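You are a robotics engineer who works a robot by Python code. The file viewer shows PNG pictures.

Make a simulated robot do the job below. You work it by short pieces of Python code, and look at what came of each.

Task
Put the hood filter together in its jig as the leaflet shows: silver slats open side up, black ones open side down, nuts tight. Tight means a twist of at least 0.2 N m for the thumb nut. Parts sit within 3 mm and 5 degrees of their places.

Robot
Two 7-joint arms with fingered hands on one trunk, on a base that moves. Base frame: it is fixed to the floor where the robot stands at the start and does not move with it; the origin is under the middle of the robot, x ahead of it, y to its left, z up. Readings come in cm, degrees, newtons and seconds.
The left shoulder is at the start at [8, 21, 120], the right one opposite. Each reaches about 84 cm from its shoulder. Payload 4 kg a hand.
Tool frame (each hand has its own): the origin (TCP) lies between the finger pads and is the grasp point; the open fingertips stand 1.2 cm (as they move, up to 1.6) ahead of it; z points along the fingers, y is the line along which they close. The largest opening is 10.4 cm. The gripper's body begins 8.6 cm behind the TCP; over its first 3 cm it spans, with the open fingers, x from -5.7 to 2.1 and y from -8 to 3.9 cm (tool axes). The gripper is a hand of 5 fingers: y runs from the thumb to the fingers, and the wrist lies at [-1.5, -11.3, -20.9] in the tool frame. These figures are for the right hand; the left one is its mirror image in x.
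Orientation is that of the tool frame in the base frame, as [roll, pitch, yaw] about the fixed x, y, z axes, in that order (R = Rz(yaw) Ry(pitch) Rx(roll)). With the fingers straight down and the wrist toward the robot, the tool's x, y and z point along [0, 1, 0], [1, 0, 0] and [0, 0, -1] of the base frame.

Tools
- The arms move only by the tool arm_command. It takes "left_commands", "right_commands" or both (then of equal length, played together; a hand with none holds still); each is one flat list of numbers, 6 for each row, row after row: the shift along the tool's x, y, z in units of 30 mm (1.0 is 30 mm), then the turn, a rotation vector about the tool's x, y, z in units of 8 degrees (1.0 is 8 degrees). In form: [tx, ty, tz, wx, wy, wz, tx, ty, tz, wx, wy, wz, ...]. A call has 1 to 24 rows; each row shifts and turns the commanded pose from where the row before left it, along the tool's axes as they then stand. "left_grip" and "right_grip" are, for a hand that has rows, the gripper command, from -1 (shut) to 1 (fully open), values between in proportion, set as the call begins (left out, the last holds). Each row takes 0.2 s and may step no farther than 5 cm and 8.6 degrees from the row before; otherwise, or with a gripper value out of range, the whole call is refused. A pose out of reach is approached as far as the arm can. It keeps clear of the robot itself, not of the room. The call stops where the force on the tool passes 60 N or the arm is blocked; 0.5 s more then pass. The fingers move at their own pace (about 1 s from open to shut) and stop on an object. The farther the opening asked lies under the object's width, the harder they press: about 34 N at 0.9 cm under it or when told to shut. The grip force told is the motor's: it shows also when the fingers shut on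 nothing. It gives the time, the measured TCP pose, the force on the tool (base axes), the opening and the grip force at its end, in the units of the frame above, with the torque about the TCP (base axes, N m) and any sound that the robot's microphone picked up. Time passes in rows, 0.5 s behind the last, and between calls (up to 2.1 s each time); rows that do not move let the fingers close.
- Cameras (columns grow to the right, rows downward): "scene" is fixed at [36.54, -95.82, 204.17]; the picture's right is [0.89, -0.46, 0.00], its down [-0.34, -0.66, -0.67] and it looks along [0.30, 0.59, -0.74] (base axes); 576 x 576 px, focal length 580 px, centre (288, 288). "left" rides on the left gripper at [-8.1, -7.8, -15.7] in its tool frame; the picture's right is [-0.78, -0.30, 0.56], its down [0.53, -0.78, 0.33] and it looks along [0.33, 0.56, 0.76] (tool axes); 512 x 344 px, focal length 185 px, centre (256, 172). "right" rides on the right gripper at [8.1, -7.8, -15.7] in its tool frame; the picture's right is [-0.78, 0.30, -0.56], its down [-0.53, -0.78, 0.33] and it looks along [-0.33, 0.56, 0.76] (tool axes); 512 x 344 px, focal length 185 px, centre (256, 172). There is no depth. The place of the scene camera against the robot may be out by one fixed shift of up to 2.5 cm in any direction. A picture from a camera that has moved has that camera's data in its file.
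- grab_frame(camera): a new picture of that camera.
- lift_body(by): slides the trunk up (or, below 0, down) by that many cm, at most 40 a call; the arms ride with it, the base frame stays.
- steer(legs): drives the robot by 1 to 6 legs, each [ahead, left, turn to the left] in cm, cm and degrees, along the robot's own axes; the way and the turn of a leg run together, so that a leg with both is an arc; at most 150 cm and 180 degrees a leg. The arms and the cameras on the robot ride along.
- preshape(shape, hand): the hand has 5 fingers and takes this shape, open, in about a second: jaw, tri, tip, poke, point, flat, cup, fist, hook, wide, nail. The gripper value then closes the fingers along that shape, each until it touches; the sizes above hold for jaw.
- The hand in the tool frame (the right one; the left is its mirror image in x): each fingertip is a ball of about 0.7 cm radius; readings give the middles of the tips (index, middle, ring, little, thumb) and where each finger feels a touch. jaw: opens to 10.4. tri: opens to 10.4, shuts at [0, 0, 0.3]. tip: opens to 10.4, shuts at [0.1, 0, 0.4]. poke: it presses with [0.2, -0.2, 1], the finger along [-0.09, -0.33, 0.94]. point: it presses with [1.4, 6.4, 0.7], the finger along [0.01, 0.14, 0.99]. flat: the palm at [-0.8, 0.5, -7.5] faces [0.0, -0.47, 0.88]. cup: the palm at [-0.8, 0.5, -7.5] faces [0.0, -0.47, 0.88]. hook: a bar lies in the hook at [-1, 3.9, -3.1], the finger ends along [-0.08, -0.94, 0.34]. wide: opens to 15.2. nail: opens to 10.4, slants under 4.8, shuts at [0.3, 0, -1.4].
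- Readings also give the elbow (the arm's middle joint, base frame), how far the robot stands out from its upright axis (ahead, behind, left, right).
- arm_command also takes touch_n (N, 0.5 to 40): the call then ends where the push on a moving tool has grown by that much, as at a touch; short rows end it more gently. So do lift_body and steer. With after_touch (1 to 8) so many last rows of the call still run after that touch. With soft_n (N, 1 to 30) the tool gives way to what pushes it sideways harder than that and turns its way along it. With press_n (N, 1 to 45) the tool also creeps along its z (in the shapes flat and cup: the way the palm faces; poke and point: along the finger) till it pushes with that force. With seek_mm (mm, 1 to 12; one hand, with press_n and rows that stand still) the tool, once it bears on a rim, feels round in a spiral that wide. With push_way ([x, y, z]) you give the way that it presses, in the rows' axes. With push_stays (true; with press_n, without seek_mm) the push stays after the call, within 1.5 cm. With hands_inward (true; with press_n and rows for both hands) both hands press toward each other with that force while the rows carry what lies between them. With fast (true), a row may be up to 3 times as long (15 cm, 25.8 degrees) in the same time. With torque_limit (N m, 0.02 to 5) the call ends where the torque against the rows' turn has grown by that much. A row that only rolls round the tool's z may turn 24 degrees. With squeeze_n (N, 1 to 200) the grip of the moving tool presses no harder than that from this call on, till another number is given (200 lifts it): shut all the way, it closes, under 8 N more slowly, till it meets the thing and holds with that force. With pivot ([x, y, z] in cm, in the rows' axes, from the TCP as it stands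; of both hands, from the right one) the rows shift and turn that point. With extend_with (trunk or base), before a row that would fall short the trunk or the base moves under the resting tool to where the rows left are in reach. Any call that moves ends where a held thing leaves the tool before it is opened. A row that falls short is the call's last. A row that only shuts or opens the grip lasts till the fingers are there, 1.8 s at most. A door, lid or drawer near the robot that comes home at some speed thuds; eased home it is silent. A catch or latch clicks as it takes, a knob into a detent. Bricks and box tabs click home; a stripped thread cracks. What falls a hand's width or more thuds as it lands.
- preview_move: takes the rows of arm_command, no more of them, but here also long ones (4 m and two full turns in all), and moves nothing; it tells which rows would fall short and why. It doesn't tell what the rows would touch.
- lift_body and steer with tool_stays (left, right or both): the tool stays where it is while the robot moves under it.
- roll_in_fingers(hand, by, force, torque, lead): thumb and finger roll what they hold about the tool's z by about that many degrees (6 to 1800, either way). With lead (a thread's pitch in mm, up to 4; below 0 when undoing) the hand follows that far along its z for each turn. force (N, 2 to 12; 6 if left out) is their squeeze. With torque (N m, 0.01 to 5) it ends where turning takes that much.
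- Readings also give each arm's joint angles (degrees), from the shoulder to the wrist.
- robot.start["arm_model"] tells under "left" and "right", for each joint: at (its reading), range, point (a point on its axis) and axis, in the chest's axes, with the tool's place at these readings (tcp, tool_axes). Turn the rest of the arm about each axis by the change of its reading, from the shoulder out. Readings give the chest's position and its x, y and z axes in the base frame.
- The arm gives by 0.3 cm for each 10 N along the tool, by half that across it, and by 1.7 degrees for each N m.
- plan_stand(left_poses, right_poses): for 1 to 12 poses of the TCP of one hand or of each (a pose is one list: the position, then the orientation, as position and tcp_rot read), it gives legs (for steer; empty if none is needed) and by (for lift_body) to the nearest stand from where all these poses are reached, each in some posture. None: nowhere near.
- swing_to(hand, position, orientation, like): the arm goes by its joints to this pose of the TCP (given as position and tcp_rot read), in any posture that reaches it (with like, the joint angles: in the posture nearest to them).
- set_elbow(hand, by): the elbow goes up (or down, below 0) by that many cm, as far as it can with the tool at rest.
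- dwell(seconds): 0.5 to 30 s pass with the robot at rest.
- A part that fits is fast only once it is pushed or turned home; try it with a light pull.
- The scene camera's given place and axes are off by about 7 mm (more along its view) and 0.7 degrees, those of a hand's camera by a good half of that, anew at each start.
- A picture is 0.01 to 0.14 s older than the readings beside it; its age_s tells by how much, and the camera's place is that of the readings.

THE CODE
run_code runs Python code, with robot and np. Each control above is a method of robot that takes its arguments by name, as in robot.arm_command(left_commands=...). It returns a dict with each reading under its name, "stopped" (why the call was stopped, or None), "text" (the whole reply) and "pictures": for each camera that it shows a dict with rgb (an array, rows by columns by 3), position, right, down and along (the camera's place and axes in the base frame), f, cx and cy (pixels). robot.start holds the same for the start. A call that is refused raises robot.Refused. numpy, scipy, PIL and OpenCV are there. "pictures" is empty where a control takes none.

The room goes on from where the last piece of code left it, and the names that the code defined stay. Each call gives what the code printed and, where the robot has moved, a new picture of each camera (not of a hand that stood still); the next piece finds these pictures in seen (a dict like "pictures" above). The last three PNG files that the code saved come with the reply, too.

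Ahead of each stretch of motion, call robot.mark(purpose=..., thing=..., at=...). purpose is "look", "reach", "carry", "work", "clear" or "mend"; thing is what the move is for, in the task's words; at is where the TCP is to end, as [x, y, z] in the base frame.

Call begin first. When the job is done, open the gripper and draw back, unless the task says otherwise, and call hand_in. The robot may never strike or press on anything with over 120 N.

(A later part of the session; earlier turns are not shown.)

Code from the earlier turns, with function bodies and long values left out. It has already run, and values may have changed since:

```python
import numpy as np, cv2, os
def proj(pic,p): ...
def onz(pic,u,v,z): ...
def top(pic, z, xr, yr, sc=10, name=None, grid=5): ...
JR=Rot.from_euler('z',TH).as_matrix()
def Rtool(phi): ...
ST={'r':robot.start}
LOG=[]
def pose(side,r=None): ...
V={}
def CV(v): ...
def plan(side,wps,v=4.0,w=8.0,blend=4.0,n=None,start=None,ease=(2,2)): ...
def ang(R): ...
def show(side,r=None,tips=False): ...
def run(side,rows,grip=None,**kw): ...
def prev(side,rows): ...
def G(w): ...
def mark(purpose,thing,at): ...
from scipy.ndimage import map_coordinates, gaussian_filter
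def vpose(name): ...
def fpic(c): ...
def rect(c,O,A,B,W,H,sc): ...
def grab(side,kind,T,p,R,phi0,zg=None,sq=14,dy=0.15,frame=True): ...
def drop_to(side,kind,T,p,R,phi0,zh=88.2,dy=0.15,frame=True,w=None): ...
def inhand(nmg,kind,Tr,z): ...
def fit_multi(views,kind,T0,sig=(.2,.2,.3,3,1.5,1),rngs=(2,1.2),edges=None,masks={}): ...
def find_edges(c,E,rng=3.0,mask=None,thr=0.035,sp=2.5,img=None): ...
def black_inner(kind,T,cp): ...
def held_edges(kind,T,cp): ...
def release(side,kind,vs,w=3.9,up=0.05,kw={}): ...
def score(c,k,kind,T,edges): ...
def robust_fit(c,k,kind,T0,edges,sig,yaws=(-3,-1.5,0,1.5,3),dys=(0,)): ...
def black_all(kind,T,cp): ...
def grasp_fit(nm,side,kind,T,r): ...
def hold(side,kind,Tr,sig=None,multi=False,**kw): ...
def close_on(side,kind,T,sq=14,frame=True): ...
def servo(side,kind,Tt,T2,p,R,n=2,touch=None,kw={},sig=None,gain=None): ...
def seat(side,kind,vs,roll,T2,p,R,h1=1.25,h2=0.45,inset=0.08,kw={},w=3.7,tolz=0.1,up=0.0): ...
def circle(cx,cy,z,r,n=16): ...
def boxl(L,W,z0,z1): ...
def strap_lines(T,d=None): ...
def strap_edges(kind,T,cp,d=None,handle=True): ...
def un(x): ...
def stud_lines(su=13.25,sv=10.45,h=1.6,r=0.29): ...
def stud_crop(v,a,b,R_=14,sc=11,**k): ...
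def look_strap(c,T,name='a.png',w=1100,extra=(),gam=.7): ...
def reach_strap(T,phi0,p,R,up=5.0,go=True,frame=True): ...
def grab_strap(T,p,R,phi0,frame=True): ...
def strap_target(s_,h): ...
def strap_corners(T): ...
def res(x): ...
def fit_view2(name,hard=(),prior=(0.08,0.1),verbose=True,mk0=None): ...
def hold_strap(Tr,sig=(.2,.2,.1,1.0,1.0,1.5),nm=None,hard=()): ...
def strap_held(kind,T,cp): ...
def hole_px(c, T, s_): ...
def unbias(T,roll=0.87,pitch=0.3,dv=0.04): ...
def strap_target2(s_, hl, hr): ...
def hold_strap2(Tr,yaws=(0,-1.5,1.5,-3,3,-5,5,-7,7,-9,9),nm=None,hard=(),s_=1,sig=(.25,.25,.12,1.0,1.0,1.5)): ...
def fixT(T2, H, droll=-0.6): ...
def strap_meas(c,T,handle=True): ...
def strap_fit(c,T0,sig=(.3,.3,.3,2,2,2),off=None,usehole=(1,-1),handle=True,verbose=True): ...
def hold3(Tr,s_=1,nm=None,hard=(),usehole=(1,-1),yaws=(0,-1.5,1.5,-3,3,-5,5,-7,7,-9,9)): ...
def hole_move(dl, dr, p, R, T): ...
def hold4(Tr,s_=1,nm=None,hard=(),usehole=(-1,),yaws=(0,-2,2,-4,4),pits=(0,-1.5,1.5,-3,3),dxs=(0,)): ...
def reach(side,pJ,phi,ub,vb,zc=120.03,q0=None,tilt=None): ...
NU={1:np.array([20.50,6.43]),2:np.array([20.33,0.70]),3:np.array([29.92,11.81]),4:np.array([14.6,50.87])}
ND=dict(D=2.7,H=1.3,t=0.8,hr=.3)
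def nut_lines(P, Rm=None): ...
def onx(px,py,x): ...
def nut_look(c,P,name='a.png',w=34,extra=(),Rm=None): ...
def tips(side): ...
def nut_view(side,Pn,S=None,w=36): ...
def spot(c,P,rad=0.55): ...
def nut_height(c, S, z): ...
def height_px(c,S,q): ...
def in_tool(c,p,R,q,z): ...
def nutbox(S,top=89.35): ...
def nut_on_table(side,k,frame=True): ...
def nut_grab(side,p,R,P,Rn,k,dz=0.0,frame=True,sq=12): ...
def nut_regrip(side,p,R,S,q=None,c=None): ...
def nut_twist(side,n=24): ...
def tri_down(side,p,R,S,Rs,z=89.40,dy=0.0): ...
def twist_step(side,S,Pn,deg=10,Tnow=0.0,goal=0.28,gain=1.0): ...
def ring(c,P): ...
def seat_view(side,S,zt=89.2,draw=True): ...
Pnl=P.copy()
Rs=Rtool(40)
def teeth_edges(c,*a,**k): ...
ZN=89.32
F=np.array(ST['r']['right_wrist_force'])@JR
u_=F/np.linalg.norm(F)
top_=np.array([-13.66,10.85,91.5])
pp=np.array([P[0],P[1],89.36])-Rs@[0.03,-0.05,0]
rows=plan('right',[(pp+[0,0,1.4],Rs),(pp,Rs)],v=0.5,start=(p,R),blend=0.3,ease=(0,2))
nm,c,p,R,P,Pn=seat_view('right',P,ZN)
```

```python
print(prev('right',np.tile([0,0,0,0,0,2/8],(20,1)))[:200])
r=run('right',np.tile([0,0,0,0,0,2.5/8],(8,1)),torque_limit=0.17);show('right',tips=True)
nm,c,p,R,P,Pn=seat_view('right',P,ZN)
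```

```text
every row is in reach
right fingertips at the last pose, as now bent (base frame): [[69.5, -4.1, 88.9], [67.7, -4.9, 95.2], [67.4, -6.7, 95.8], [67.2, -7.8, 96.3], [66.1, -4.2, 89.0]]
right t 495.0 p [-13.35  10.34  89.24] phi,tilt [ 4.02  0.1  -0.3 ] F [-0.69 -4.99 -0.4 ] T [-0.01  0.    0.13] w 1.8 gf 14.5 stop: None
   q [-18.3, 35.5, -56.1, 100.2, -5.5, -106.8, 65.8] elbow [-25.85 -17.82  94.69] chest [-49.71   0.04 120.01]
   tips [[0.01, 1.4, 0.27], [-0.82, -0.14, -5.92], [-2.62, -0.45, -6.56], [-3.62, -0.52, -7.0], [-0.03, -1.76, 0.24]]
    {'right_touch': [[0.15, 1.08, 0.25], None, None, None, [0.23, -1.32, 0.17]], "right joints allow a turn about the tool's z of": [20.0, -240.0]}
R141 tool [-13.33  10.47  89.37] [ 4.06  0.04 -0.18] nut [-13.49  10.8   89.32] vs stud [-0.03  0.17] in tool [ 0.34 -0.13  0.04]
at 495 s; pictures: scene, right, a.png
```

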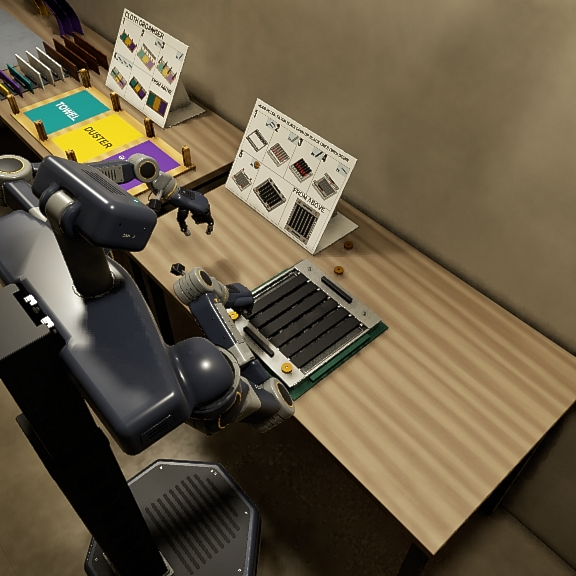

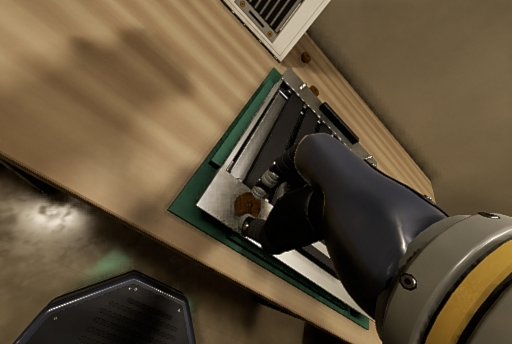

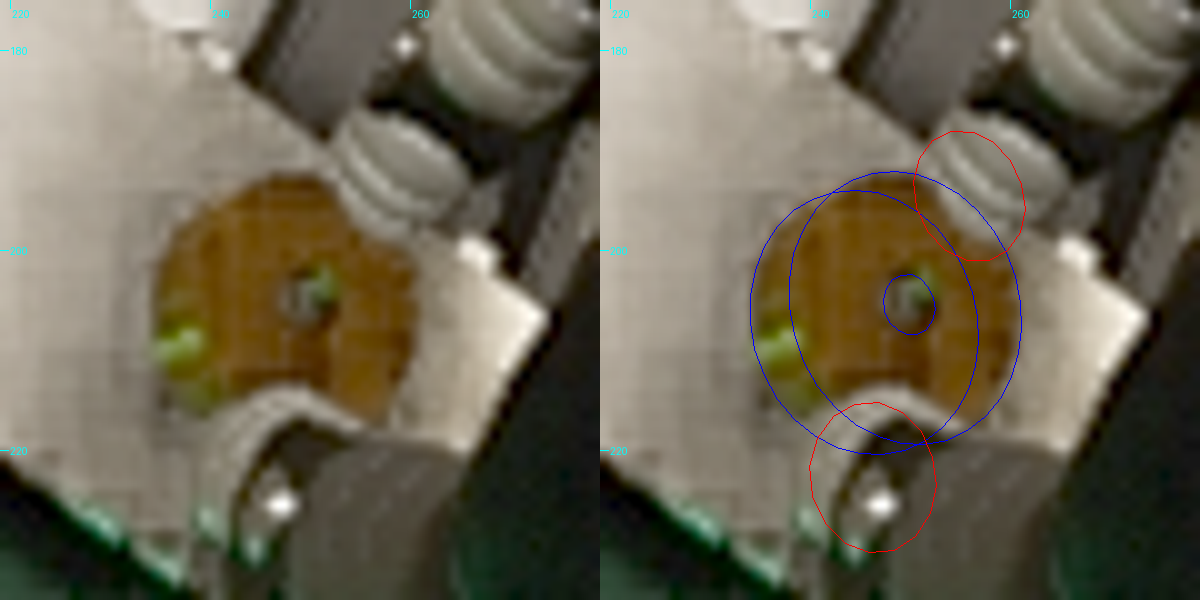

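```python
def outline(c,P,use='lum'):
    I=c['rgb'].astype(float)@([0.3,0.3,0.4]);v=(c['position']-P)[:2];v=v/np.linalg.norm(v);out=[]
    tilt=np.linalg.norm((c['position']-P)[:2])/(c['position']-P)[2]
    for a in np.radians(np.arange(0,360,2.0)):
        d=np.array([np.cos(a),np.sin(a),0]);s_=d[:2]@v
        if abs(s_)<0.12 and tilt>.2:continue
        z=-ND['t'] if (s_>0 and tilt>.2) else 0
        rr=np.arange(1.0,1.7,0.01);q=proj(c,P+[0,0,z]+rr[:,None]*d);pr=map_coordinates(I,[q[:,1]-.5,q[:,0]-.5],order=3)
        g=np.abs(np.gradient(gaussian_filter(pr,3)));i=np.argmax(g[8:-8])+8
        B=map_coordinates(c['rgb'][...,2].astype(float),[q[[0,-1],1]-.5,q[[0,-1],0]-.5],order=1);Rr=map_coordinates(c['rgb'][...,0].astype(float),[q[[0,-1],1]-.5,q[[0,-1],0]-.5],order=1)
        ok=(B[0]<0.45*Rr[0]) and g[i]>1.0
        w=np.maximum(g[i-7:i+8]-0.6*g[i],0)
        if ok:out.append((a,(rr[i-7:i+8]*w).sum()/w.sum(),g[i]))
    return np.array(out)
def knurl(c,P,ns=(18,)):
    o=outline(c,P);res={}
    a,r_=o[:,0],o[:,1];med=np.array([np.median(r_[np.abs((a-x+np.pi)%(2*np.pi)-np.pi)<np.radians(22)]) for x in a]);e=r_-med;k=(np.abs(e)<0.07)&(np.abs(med-1.33)<.13)
    for n in ns:
        A=np.c_[np.cos(n*a[k]),np.sin(n*a[k]),np.ones(k.sum())];x=np.linalg.lstsq(A,e[k],rcond=None)[0];sd=np.std(e[k]-A@x)*np.sqrt(2/k.sum()*2)
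        res[n]=(round(float(np.hypot(x[0],x[1])),3),round(float(np.degrees(np.arctan2(x[1],x[0]))/n%(360/n)),1),round(float(sd),3),int(k.sum()))
    return res
c_=CV('R89');P_=onz(c_,*spot(c_,np.array([*NU[2],86.29])),86.29);print(knurl(c_,P_,range(12,30)))
im=top(c_,86.29,(P_[0]-1.8,P_[0]+1.8),(P_[1]-1.8,P_[1]+1.8),sc=200,grid=0,name='a.png')
```

```text
{12: (0.002, 29.0, 0.002, 180), 13: (0.002, 2.0, 0.002, 180), 14: (0.0, 13.7, 0.002, 180), 15: (0.001, 21.8, 0.002, 180), 16: (0.001, 0.2, 0.002, 180), 17: (0.0, 20.0, 0.002, 180), 18: (0.0, 11.8, 0.002, 180), 19: (0.001, 17.4, 0.002, 180), 20: (0.017, 4.5, 0.001, 180), 21: (0.0, 8.5, 0.002, 180), 22: (0.001, 0.8, 0.002, 180), 23: (0.0, 11.8, 0.002, 180), 24: (0.0, 13.9, 0.002, 180), 25: (0.001, 2.0, 0.002, 180), 26: (0.001, 6.2, 0.002, 180), 27: (0.001, 1.8, 0.002, 180), 28: (0.001, 1.8, 0.002, 180), 29: (0.001, 2.7, 0.002, 180)}
at 495 s; pictures: a.png
```

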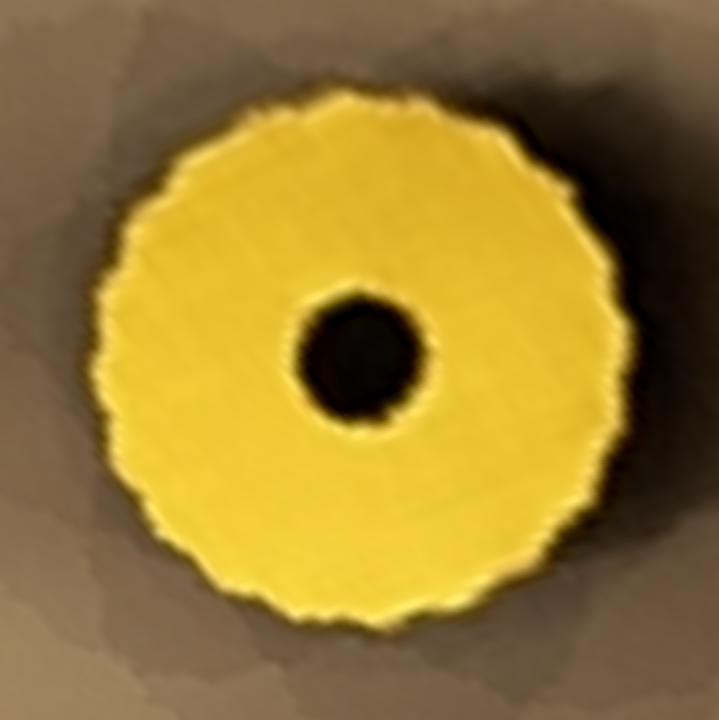

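```python
for n_ in ['L119','L120','L121','L122','L123','L124','L125','L126','L127','L128','L129','L130','L131','L132','R133','R135','R137','R138','R139','R140','R141']:
    if n_ not in V:continue
    c_=CV(n_);p_,R_=vpose(n_)
    try:
        P_=onz(c_,*ring(c_,np.array([-13.58,10.75,ZN])),ZN);print(n_,'phi %.1f'%ang(R_)[0],P_[:2],knurl(c_,P_,(20,))[20])
    except Exception as e:print(n_,e)
```

```text
L119 phi -3.0 [-13.7  10.6] (0.011, 10.5, 0.004, 128)
L120 phi -37.4 [-13.66  10.62] (0.009, 1.7, 0.003, 128)
L121 phi -25.4 [-13.68  10.63] (0.011, 17.8, 0.003, 159)
L122 phi -25.0 [-13.69  10.64] (0.014, 1.2, 0.003, 161)
L123 phi -42.7 [-13.66  10.63] (0.006, 15.4, 0.004, 91)
L124 phi -54.2 [-13.64  10.55] (0.012, 15.0, 0.006, 71)
L125 phi -69.2 [-13.76  11.95] (0.037, 12.9, 0.006, 5)
L126 phi -20.5 [-13.66  10.8 ] (0.017, 13.7, 0.003, 139)
L127 phi -20.5 [-13.66  10.84] (0.009, 13.2, 0.004, 154)
L128 phi -20.5 [-13.66  10.9 ] (0.013, 13.5, 0.003, 140)
L129 phi -20.7 [-13.64  10.91] (0.023, 12.8, 0.005, 88)
L130 phi -36.1 [-13.67  10.84] (0.017, 12.4, 0.005, 88)
L131 phi -45.9 [-13.63  10.85] (0.011, 11.5, 0.005, 87)
L132 phi -52.6 [-13.64  10.83] (0.015, 9.8, 0.004, 110)
R133 phi 40.0 [-13.66  10.84] (0.006, 8.8, 0.003, 140)
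R135 phi 40.0 [-13.67  10.85] (0.013, 9.6, 0.003, 140)
R137 phi 39.9 [-13.45  10.63] (0.007, 11.9, 0.004, 103)
R138 phi 39.9 [-13.43  10.63] (0.009, 9.1, 0.004, 124)
R139 phi 39.9 [-13.47  10.61] (0.014, 9.9, 0.004, 88)
R140 phi 24.3 [-13.46  10.63] (0.015, 10.6, 0.003, 93)
R141 phi 4.1 [-13.49  10.8 ] (0.009, 10.2, 0.005, 102)
at 495 s; pictures: none, as the robot has not moved
```

```python
for n_ in ['R112','R113','R114','R115']:
    c_=CV(n_);p_,R_=vpose(n_);P_=onz(c_,*ring(c_,np.array([-13.58,-10.42,ZN])),ZN);print(n_,'phi %.1f'%ang(R_)[0],P_[:2],knurl(c_,P_,(20,))[20])
Rs=Rtool(36)
mark('work','thumb nut',pp)
pp=np.array([P[0],P[1],89.40])-Rs@[0.05,-0.05,0]
rows=np.vstack([np.zeros((2,6)),plan('right',[(pp,Rs)],v=0.3,w=6,start=(p-[0,-0.1,0],R),ease=(1,2))]);print(len(rows))
r=run('right',rows,grip=G(3.5));show('right',tips=True)
nm,c,p,R,P,Pn=seat_view('right',P,ZN);print(knurl(c,P,(20,)))
```

```text
R112 phi 29.8 [-13.53 -10.4 ] (0.01, 3.8, 0.007, 80)
numpy/_core/_methods.py:222: RuntimeWarning: Degrees of freedom <= 0 for slice
  ret = _var(a, axis=axis, dtype=dtype, out=out, ddof=ddof,
numpy/_core/_methods.py:180: RuntimeWarning: invalid value encountered in divide
  arrmean = um.true_divide(arrmean, div, out=arrmean,
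numpy/_core/_methods.py:214: RuntimeWarning: invalid value encountered in scalar divide
  ret = ret.dtype.type(ret / rcount)
code168:19: RuntimeWarning: divide by zero encountered in scalar divide
  A=np.c_[np.cos(n*a[k]),np.sin(n*a[k]),np.ones(k.sum())];x=np.linalg.lstsq(A,e[k],rcond=None)[0];sd=np.std(e[k]-A@x)*np.sqrt(2/k.sum()*2)
R113 phi 65.2 [-12.53 -10.79] (0.0, 0.0, nan, 0)
R114 phi 65.2 [-13.43 -10.44] (0.007, 16.9, 0.005, 71)
R115 phi 26.8 [-13.44 -10.57] (0.023, 14.6, 0.005, 73)
9
right t 498.5 p [-13.25  10.67  89.49] phi,tilt [35.92 -0.   -0.  ] F [ 0.17 -0.15  0.3 ] T [ 0.   -0.02  0.03] w 3.76 gf 0.0 stop: None
   q [-4.1, 32.0, -59.4, 106.4, 9.0, -89.7, 33.8] elbow [-26.99 -22.05  94.08] chest [-49.69  -0.16 120.03]
   tips [[-0.05, 2.5, 0.44], [-0.91, -0.44, -4.68], [-2.5, -0.63, -5.48], [-3.75, -0.87, -6.07], [0.01, -2.51, 0.28]]
    {"right joints allow a turn about the tool's z of": [50.0, -210.0]}
R142 tool [-13.4   10.82  89.41] [35.86 -0.06  0.22] nut [-13.49  10.87  89.32] vs stud [-0.    0.07] in tool [ 0.1  -0.04  0.09]
{20: (0.011, 8.6, 0.004, 116)}
at 498 s; pictures: scene, right, a.png
```

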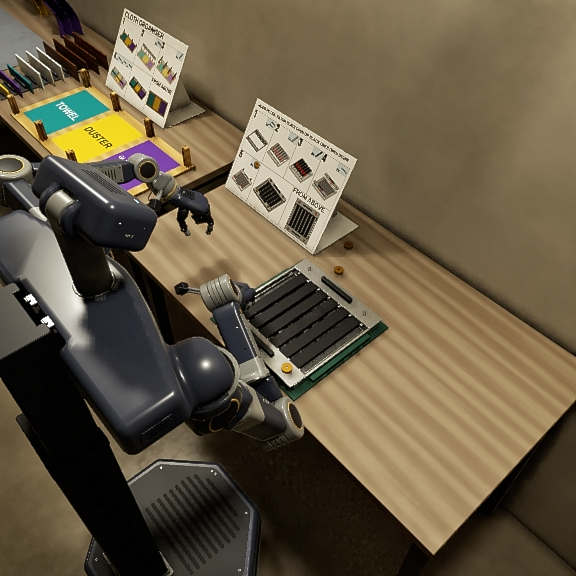

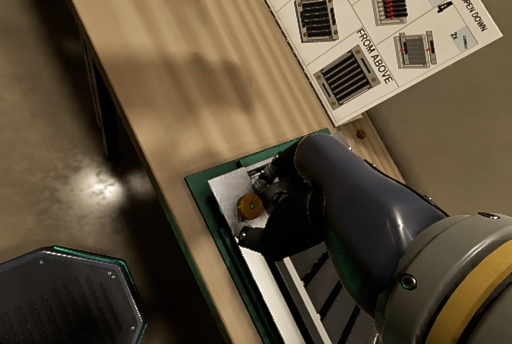

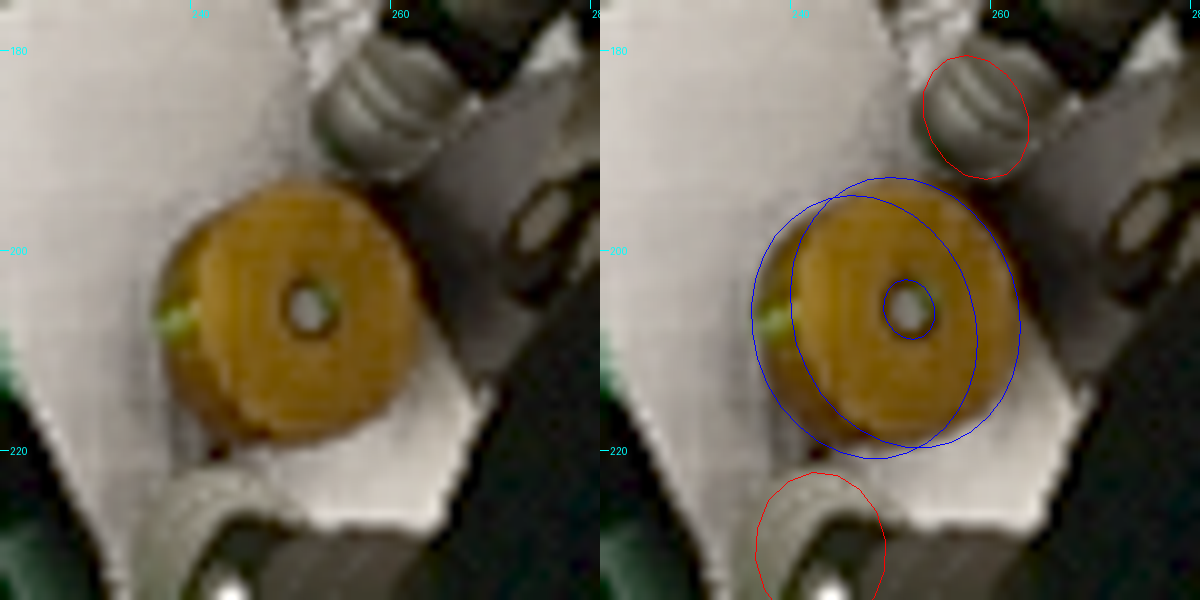

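```python
def tighten(side,P,Pn,sq=22,goal=0.245,deg=24,step=3,x0=0.02,xdrift=0.0):
    r=run(side,np.vstack([[(Pn[0]-x0)/3,(Pn[1]+0.04)/3,0,0,0,0],np.zeros((4,6))]),grip=-1,squeeze_n=12);show(side,tips=True)
    nm,c,p,R,P,Pn=seat_view(side,P,ZN);print('knurl',knurl(c,P,(20,))[20])
    T0=r[side+'_wrist_torque'][2];Fm=np.array(r[side+'_mean force'])
    if np.hypot(*Fm[:2])>2.5 or abs(Pn[0]-x0)>0.2:print('not centred');return P,Pn,None
    n=int(deg/step);rows=np.tile([0,0,0,0,0,step/8],(n,1));rows[:,0]=xdrift/3/n
    r=run(side,rows,torque_limit=float(goal-0.5*T0),squeeze_n=sq);show(side,tips=True);T=r[side+'_wrist_torque'][2];st=r['stopped']
    nm,c,p,R,P2,Pn=seat_view(side,P,ZN)
    try:print('knurl',knurl(c,P2,(20,))[20])
    except Exception as e:print(e)
    return P,Pn,(T,st)
P,Pn,res=tighten('right',P,Pn);print(res)
```

```text
right t 501.0 p [-13.42  10.79  89.6 ] phi,tilt [35.72  0.1   0.2 ] F [ 1.33 -0.45 -0.5 ] T [ 0.01 -0.05 -0.02] w 2.27 gf 8.3 stop: None
   q [-4.3, 32.1, -59.3, 106.3, 9.0, -89.9, 34.1] elbow [-26.79 -22.01  94.2 ] chest [-49.69  -0.17 120.03]
   tips [[0.09, 1.69, 0.45], [-0.92, -0.19, -5.87], [-2.49, -0.54, -6.46], [-3.59, -0.58, -7.06], [-0.01, -1.88, 0.32]]
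    {'left_mean force': [-0.16, 0.0, 0.21], 'right_mean force': [0.6, 0.06, 0.23], 'right_touch': [[0.08, 1.2, 0.41], None, None, None, [-0.02, -1.4, 0.33]], "right joints allow a turn about the tool's z of": [50.0, -210.0]}
R143 tool [-13.36  10.91  89.36] [35.66  0.02  0.24] nut [-13.52  10.92  89.32] vs stud [-0.03  0.04] in tool [ 0.1  -0.12  0.04]
knurl (0.016, 9.5, 0.004, 94)
right t 503.1 p [-13.4   10.63  89.47] phi,tilt [11.92 -0.4   0.1 ] F [-0.24 -0.14 -0.2 ] T [-0.01  0.01  0.11] w 2.15 gf 12.9 stop: None
   q [-15.2, 34.1, -57.1, 102.6, -3.7, -102.1, 58.6] elbow [-26.12 -18.9   94.3 ] chest [-49.7   -0.19 119.99]
   tips [[0.42, 1.44, 0.42], [-0.92, -0.19, -5.87], [-2.5, -0.41, -6.49], [-3.71, -0.51, -6.99], [-0.33, -1.75, 0.15]]
    {'right_touch': [[0.29, 1.24, 0.34], None, None, None, [-0.24, -1.36, 0.24]], "right joints allow a turn about the tool's z of": [20.0, -230.0]}
R144 tool [-13.41  10.78  89.47] [11.93 -0.37  0.21] nut [-13.51  10.81  89.32] vs stud [ 0.01 -0.1 ] in tool [ 0.05 -0.09  0.15]
knurl (0.013, 9.2, 0.006, 68)
(0.11, None)
at 503 s; pictures: scene, right, a.png
```

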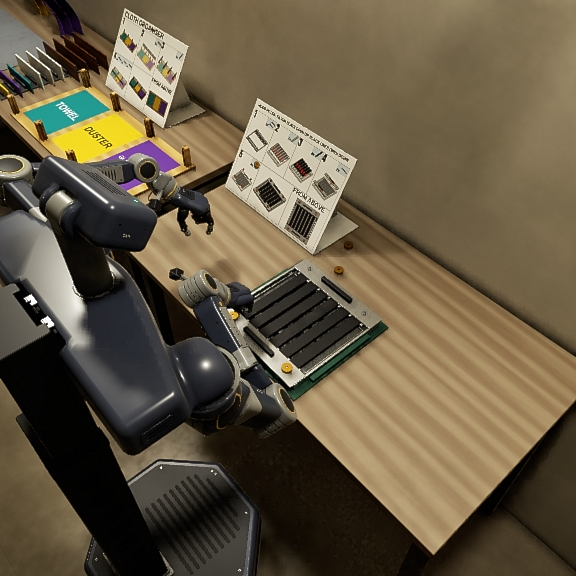

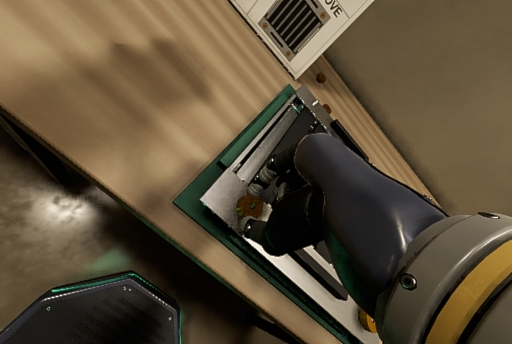

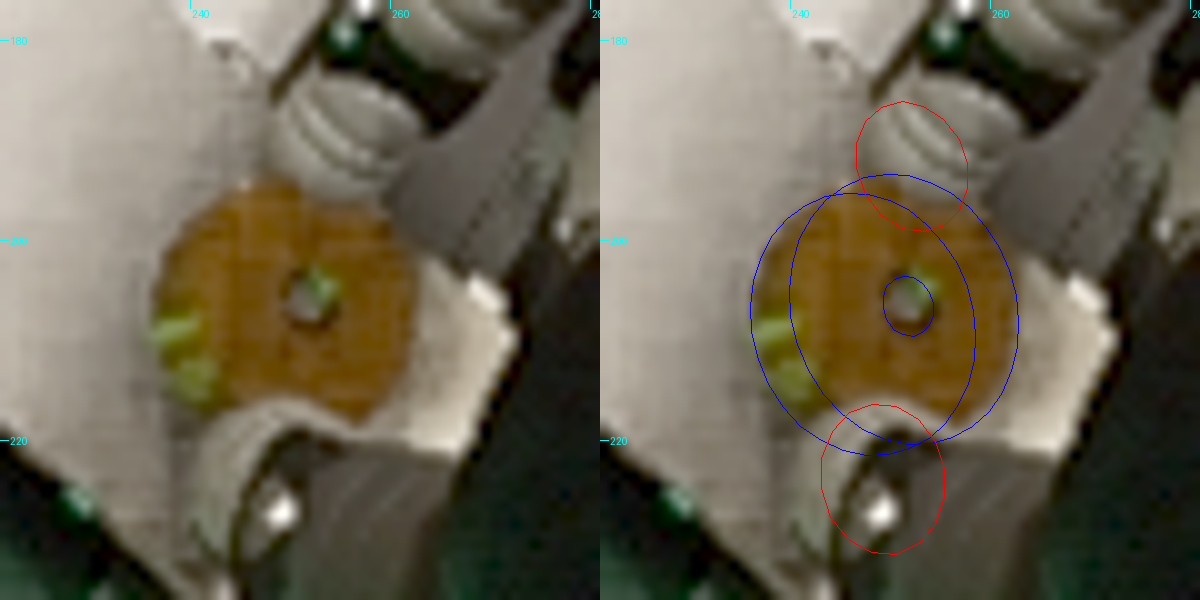

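```python
p,R=vpose('R144');Rs=Rtool(51)
pp=np.array([-13.51,10.83,89.35])-Rs@[0.0,-0.05,0]
rows=np.vstack([np.zeros((2,6)),plan('right',[(pp,Rs)],v=0.3,w=6.5,start=(p,R),ease=(1,2))]);print(len(rows))
r=run('right',rows,grip=G(3.4));show('right',tips=True)
nm,c,p,R,P,Pn=seat_view('right',P,ZN);print(knurl(c,P,(20,)))
```

```text
10
right t 506.0 p [-13.48  10.87  89.28] phi,tilt [51.02  0.2  -0.1 ] F [-0.19  0.05  0.2 ] T [ 0.01 -0.03  0.  ] w 3.58 gf 0.0 stop: None
   q [1.3, 32.9, -60.5, 105.6, 20.4, -83.8, 17.7] elbow [-26.71 -23.55  94.33] chest [-49.69  -0.16 120.08]
   tips [[0.11, 2.37, 0.42], [-0.89, -0.44, -4.86], [-2.45, -0.75, -5.51], [-3.57, -0.76, -6.19], [-0.09, -2.51, 0.38]]
    {'right_touch': [[0.3, 2.67, 1.2], None, None, None, None], "right joints allow a turn about the tool's z of": [60.0, -190.0]}
R145 tool [-13.52  11.06  89.1 ] [51.06  0.06  0.06] nut [-13.54  10.92  89.32] vs stud [-0.02  0.  ] in tool [-0.07 -0.13 -0.22]
{20: (0.017, 10.6, 0.005, 104)}
at 506 s; pictures: scene, right, a.png
```

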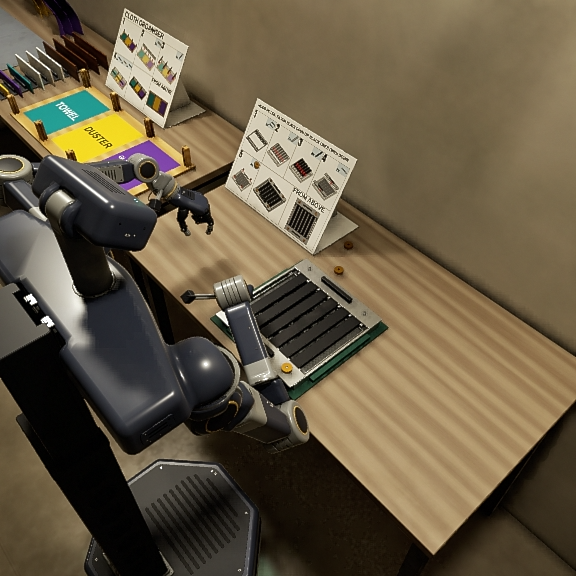

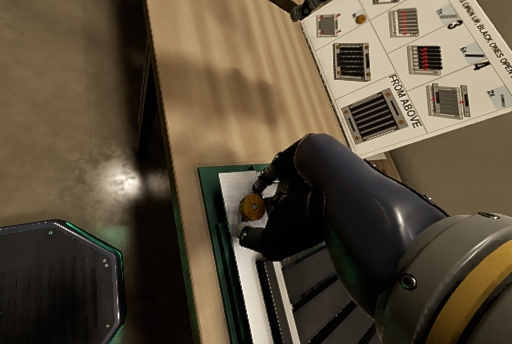

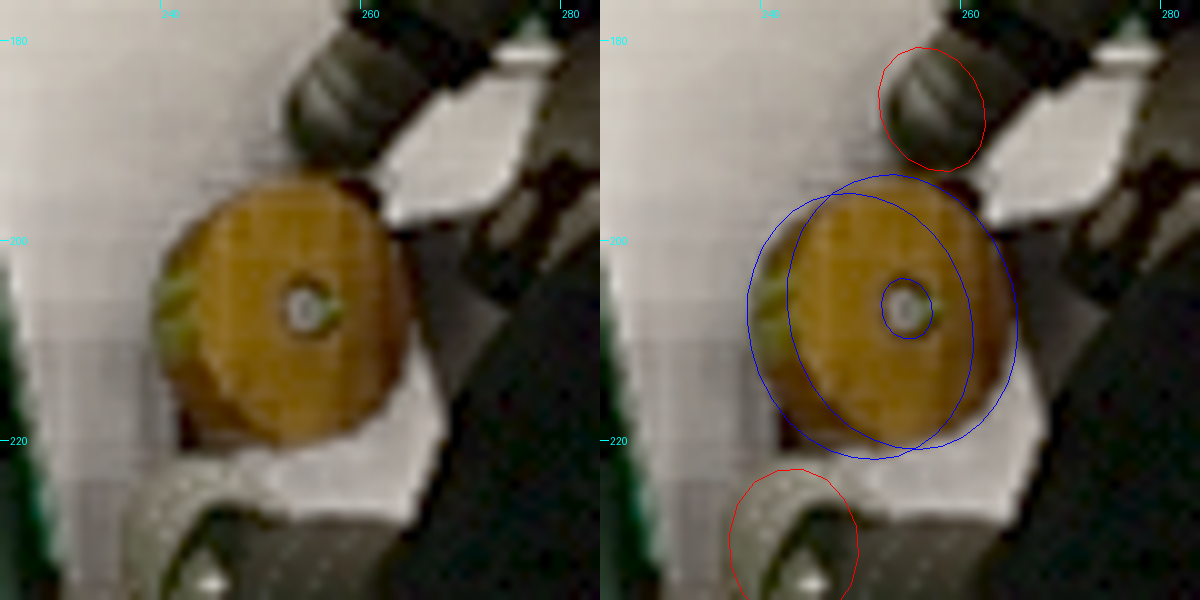

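```python
q=ring(c,P);Pn=in_tool(c,p,R,q,-0.08);print(q,Pn)
r=run('right',np.vstack([[(Pn[0]-0.03)/3,(Pn[1]+0.05)/3,-0.12/3,0,0,0],np.zeros((1,6))]));show('right',tips=True)
nm,c,p,R,P,_=seat_view('right',P,ZN);q=ring(c,P);Pn=in_tool(c,p,R,q,0.04);print(q,Pn)
def pinch_twist(side,P,Pn,goal=0.235,deg=24,step=2,sq=25):
    r=run(side,np.zeros((4,6)),grip=G(1.0),squeeze_n=sq);show(side,tips=True)
    T0=r[side+'_wrist_torque'][2];Fm=np.array(r[side+'_wrist_force'])
    if np.hypot(*Fm[:2])>4 or r[side+'_gripper_force']<17:print('poor hold');return None
    r=run(side,np.tile([0,0,0,0,0,step/8],(int(deg/step),1)),torque_limit=float(goal-(T0 if abs(T0)>0.06 else 0.5*T0)));show(side,tips=True)
    return r[side+'_wrist_torque'][2],r['stopped']
if abs(Pn[0]-0.03)<0.08:
    res=pinch_twist('right',P,Pn);print(res)
    nm,c,p,R,P2,_=seat_view('right',P,ZN);print(knurl(c,P2,(20,)))
```

```text
[254.68 206.87] [-0.14 -0.06 -0.08]
right t 506.5 p [-13.48  10.78  89.46] phi,tilt [50.92  0.2   0.  ] F [ 0.35 -1.02  0.1 ] T [-0.01 -0.04  0.03] w 3.58 gf 0.0 stop: None
   q [1.6, 32.9, -60.3, 105.8, 20.7, -84.1, 17.5] elbow [-26.78 -23.53  94.23] chest [-49.7   -0.17 120.08]
   tips [[0.11, 2.37, 0.42], [-0.89, -0.44, -4.86], [-2.45, -0.75, -5.51], [-3.57, -0.76, -6.19], [-0.09, -2.51, 0.38]]
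    {"right joints allow a turn about the tool's z of": [60.0, -190.0]}
R146 tool [-13.42  10.84  89.29] [50.99  0.09 -0.01] nut [-13.48  10.91  89.32] vs stud [ 0.05 -0.01] in tool [ 0.09  0.02 -0.03]
[252.77 205.14] [0.06 0.05 0.04]
right t 508.0 p [-13.46  10.81  89.43] phi,tilt [50.92  0.2   0.  ] F [-0.91 -1.11  0.3 ] T [ 0.02  0.   -0.03] w 1.95 gf 25.1 stop: None
   q [1.5, 33.0, -60.3, 105.7, 20.7, -84.0, 17.5] elbow [-26.51 -23.55  94.35] chest [-49.7   -0.18 120.08]
   tips [[0.05, 1.56, 0.32], [-0.78, -0.37, -5.48], [-2.42, -0.78, -6.3], [-3.67, -0.73, -6.84], [0.0, -1.59, 0.28]]
    {'left_mean force': [0.07, -0.02, -0.19], 'right_mean force': [0.23, 0.11, 0.18], 'right_touch': [[0.03, 1.26, 0.32], None, None, None, [-0.03, -1.35, 0.17]], "right joints allow a turn about the tool's z of": [60.0, -190.0]}
right t 511.1 p [-13.25  10.53  89.38] phi,tilt [27.12  0.4  -0.1 ] F [ 2.34 -5.27 -0.8 ] T [0.02 0.   0.15] w 1.89 gf 24.8 stop: None
   q [-7.6, 33.0, -59.3, 105.3, 4.2, -94.2, 43.4] elbow [-26.62 -21.13  94.11] chest [-49.61  -0.03 120.01]
   tips [[-0.07, 1.57, 0.32], [-0.81, -0.18, -5.93], [-2.58, -0.34, -6.55], [-3.67, -0.57, -7.03], [-0.34, -1.73, 0.14]]
    {'right_touch': [[0.15, 1.19, 0.22], None, None, None, [-0.03, -1.36, 0.23]], "right joints allow a turn about the tool's z of": [40.0, -220.0]}
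(0.15, None)
R147 tool [-13.28  10.68  89.37] [27.15  0.32 -0.03] nut [-13.51  10.86  89.32] vs stud [-0.02 -0.05] in tool [ 0.26 -0.12  0.05]
{20: (0.013, 8.9, 0.004, 90)}
at 511 s; pictures: scene, right, a.png
```

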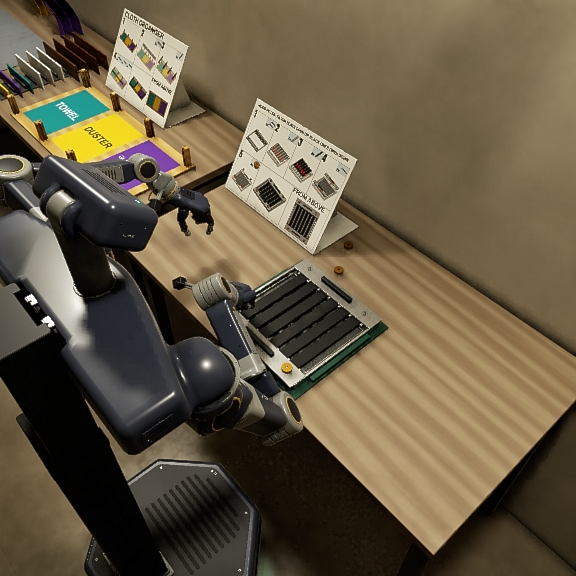

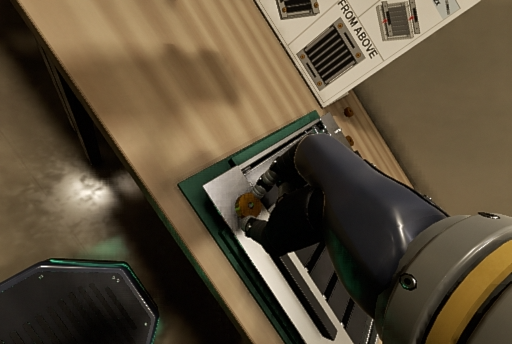

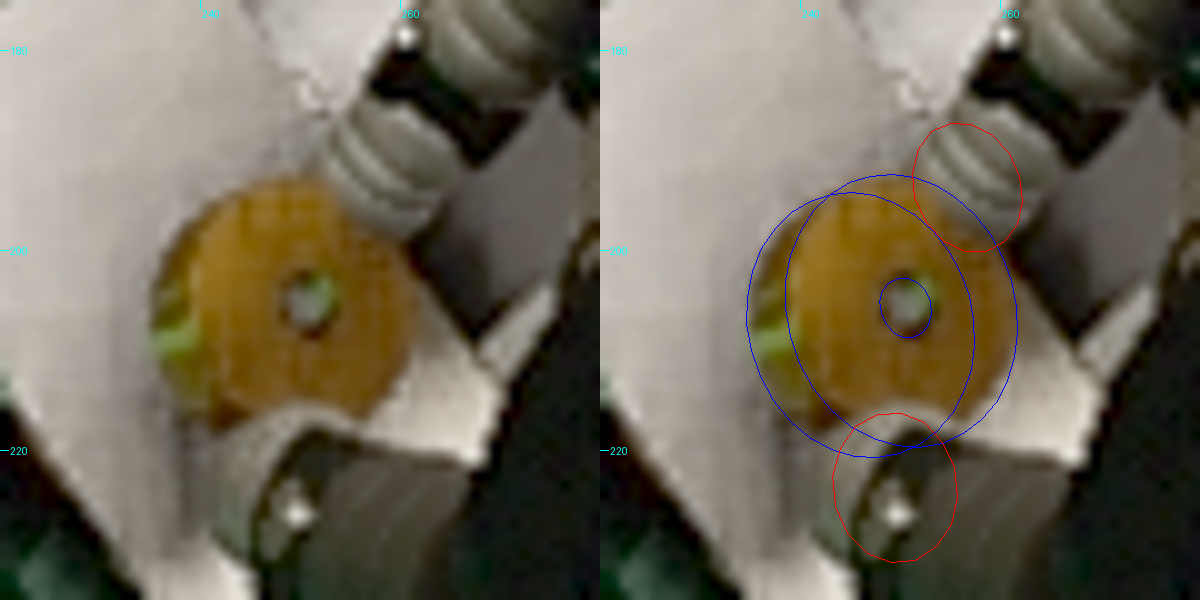

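```python
rows=np.tile([0,0,0,0,0,6/8],(4,1));rows[:2,0]=0.28/3/2
r=run('right',rows,torque_limit=0.11);show('right',tips=True)
nm,c,p,R,P2,Pn=seat_view('right',P,ZN)
try:print(knurl(c,P2,(20,)))
except Exception as e:print(e)
```

```text
right t 512.8 p [-13.35  10.21  89.28] phi,tilt [ 2.52  0.4  -0.3 ] F [  1.56 -18.5    0.  ] T [-0.01 -0.07  0.21] w 1.73 gf 24.8 stop: None
   q [-19.8, 35.6, -54.7, 99.3, -6.1, -107.7, 66.6] elbow [-26.01 -17.56  95.09] chest [-49.71  -0.43 120.13]
   tips [[0.24, 1.36, 0.29], [-0.81, -0.18, -5.93], [-2.58, -0.34, -6.55], [-3.67, -0.57, -7.03], [-0.62, -1.39, 0.11]]
    {'right_touch': [[0.22, 1.06, 0.26], None, None, None, [-0.23, -1.19, 0.09]], "right joints allow a turn about the tool's z of": [10.0, -240.0]}
R148 tool [-13.26  10.33  89.3 ] [ 2.66  0.24 -0.17] nut [-13.59  10.77  89.32] vs stud [-0.11 -0.14] in tool [ 0.46 -0.31 -0.02]
{20: (0.006, 5.4, 0.004, 91)}
at 513 s; pictures: scene, right, a.png
```

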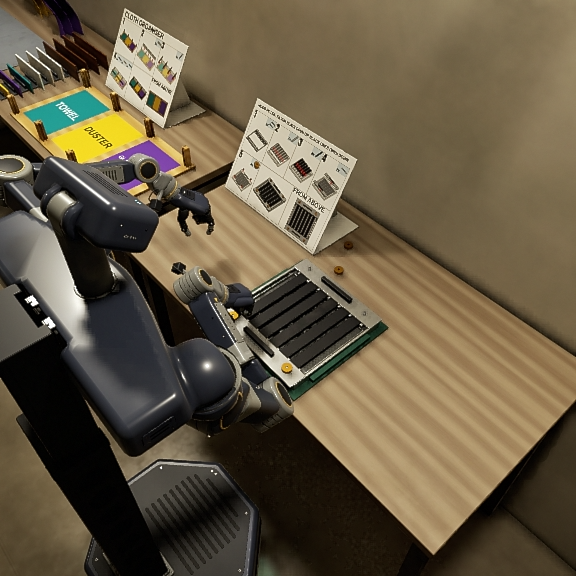

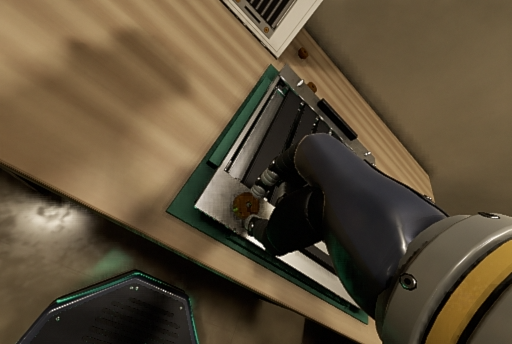

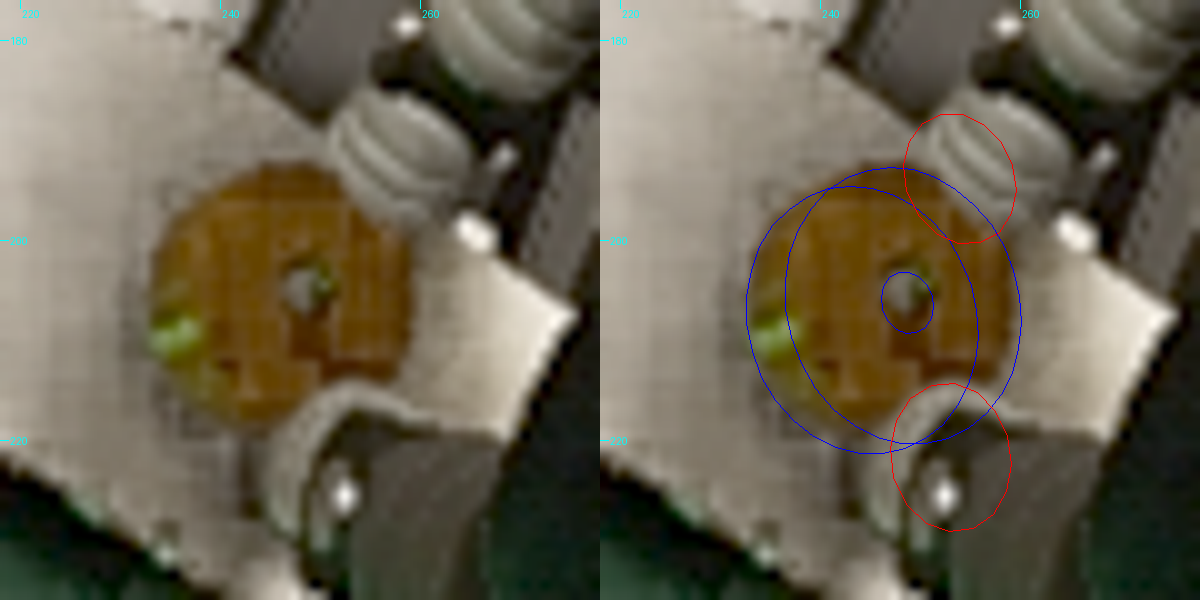

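```python
r=run('right',np.zeros((2,6)),grip=G(3.6));show('right',tips=True)
nm,c,p,R,P2,Pn=seat_view('right',np.array([-13.5,10.9,ZN]),ZN);print(knurl(c,P2,(20,)))
for r_ in LOG:
    if 'sound' in r_['text'].lower() or 'heard' in r_['text'].lower():print(r_['t'],[l for l in r_['text'].split('\n') if 'sound' in l.lower() or 'heard' in l.lower()])
print(list(robot.start.keys()))
```

```text
right t 516.1 p [-13.21  10.43  89.34] phi,tilt [ 2.42  0.4  -0.3 ] F [-0.34 -0.12 -1.3 ] T [ 0.02  0.   -0.02] w 3.72 gf 0.0 stop: None
   q [-19.6, 35.5, -54.7, 99.4, -6.0, -107.5, 66.5] elbow [-25.85 -17.42  95.05] chest [-49.72  -0.08 120.04]
   tips [[-0.04, 2.47, 0.39], [-0.85, -0.37, -4.67], [-2.54, -0.72, -5.49], [-3.6, -0.77, -6.19], [0.01, -2.56, 0.31]]
    {'left_mean force': [-0.02, 0.03, 0.0], 'right_mean force': [13.21, -1.32, 0.13], "right joints allow a turn about the tool's z of": [10.0, -240.0]}
R149 tool [-13.23  10.52  89.35] [ 2.51  0.28 -0.23] nut [-13.6   10.72  89.32] vs stud [-0.1  -0.18] in tool [ 0.22 -0.36  0.03]
{20: (0.009, 7.5, 0.004, 90)}
['stopped', 'text', 't', 'left_position', 'left_tcp_rot', 'left_wrist_force', 'left_wrist_torque', 'left_grip_width', 'left_gripper_force', 'left_shape', 'left_fingertips', 'left_joint angles', 'left_elbow', 'right_position', 'right_tcp_rot', 'right_wrist_force', 'right_wrist_torque', 'right_grip_width', 'right_gripper_force', 'right_shape', 'right_fingertips', 'right_joint angles', 'right_elbow', 'trunk travel left (down, up)', 'robot x, y, heading', 'stands out', 'chest position', 'chest axes', 'pictures', 'arm_model']
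at 516 s; pictures: scene, right, a.png
```

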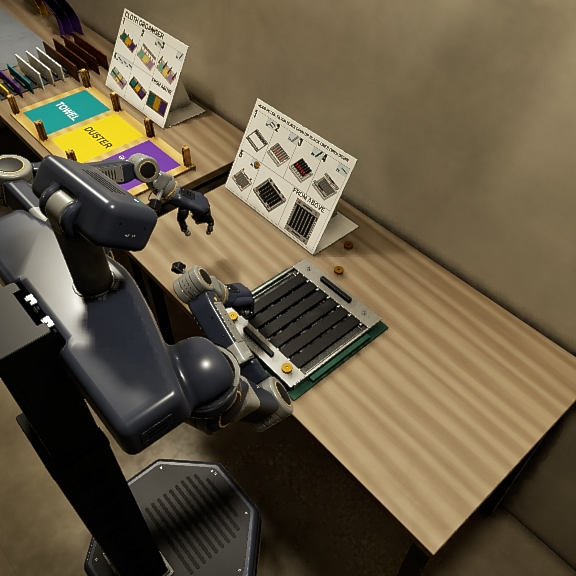

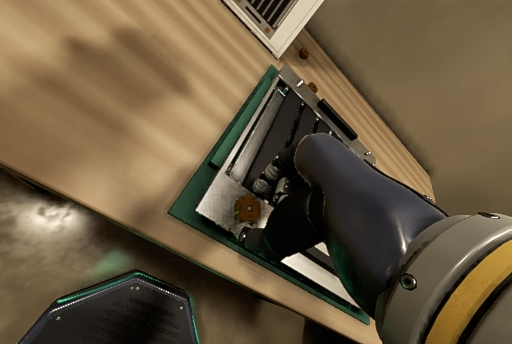

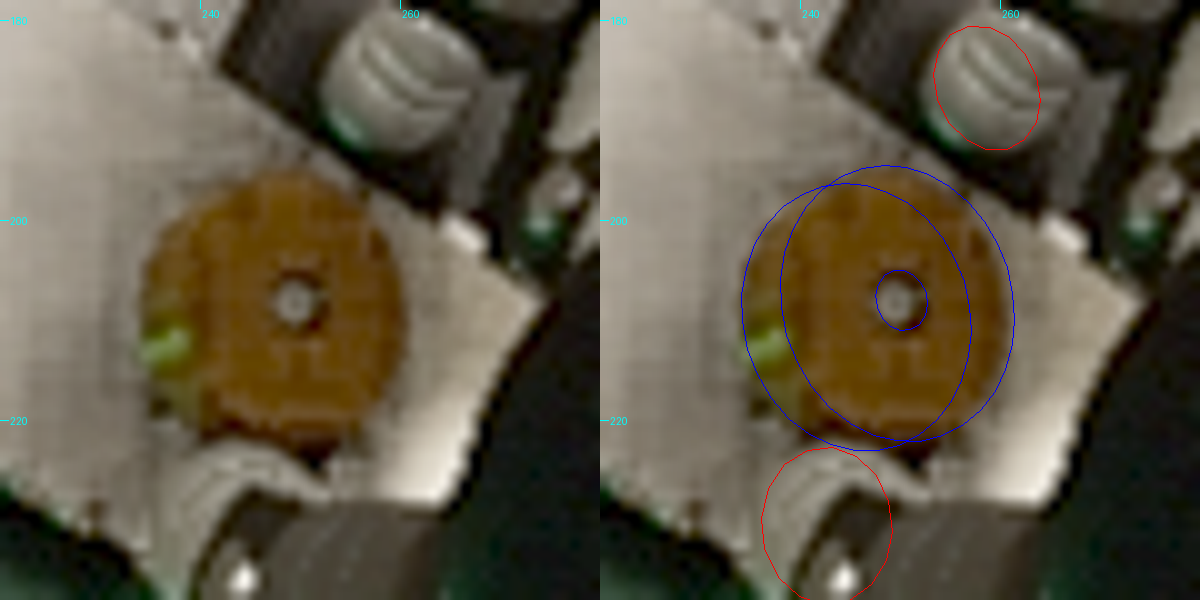

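```python
Rs=Rtool(55)
pp=np.array([P2[0],P2[1],89.38])-Rs@[0.0,-0.05,0]
rows=plan('right',[(pp,Rs)],v=0.3,w=7.5,start=(p,R),ease=(1,2));print(len(rows))
r=run('right',rows);show('right',tips=True)
nm,c,p,R,P,Pn=seat_view('right',P2,ZN);print(knurl(c,P,(20,)))
q=ring(c,P);print(q,in_tool(c,p,R,q,0.05))
```

```text
9
right t 518.2 p [-13.83  11.24  89.3 ] phi,tilt [55.52  0.1  -0.2 ] F [ 0.75 -0.3  -0.6 ] T [ 0.   -0.02 -0.01] w 3.72 gf 0.1 stop: None
   q [1.1, 33.2, -59.8, 105.3, 23.4, -83.2, 13.4] elbow [-26.86 -23.33  94.46] chest [-49.75  -0.1  120.01]
   tips [[-0.04, 2.47, 0.39], [-0.85, -0.37, -4.67], [-2.54, -0.72, -5.49], [-3.6, -0.77, -6.19], [0.01, -2.56, 0.31]]
    {"right joints allow a turn about the tool's z of": [70.0, -190.0]}
R150 tool [-13.92  11.39  89.34] [55.41  0.02 -0.13] nut [-13.61  10.83  89.32] vs stud [-0.01  0.11] in tool [-0.57 -0.29  0.02]
{20: (0.011, 6.0, 0.005, 75)}
[256.78 211.1 ] [-0.59 -0.27  0.05]
at 518 s; pictures: scene, right, a.png
```

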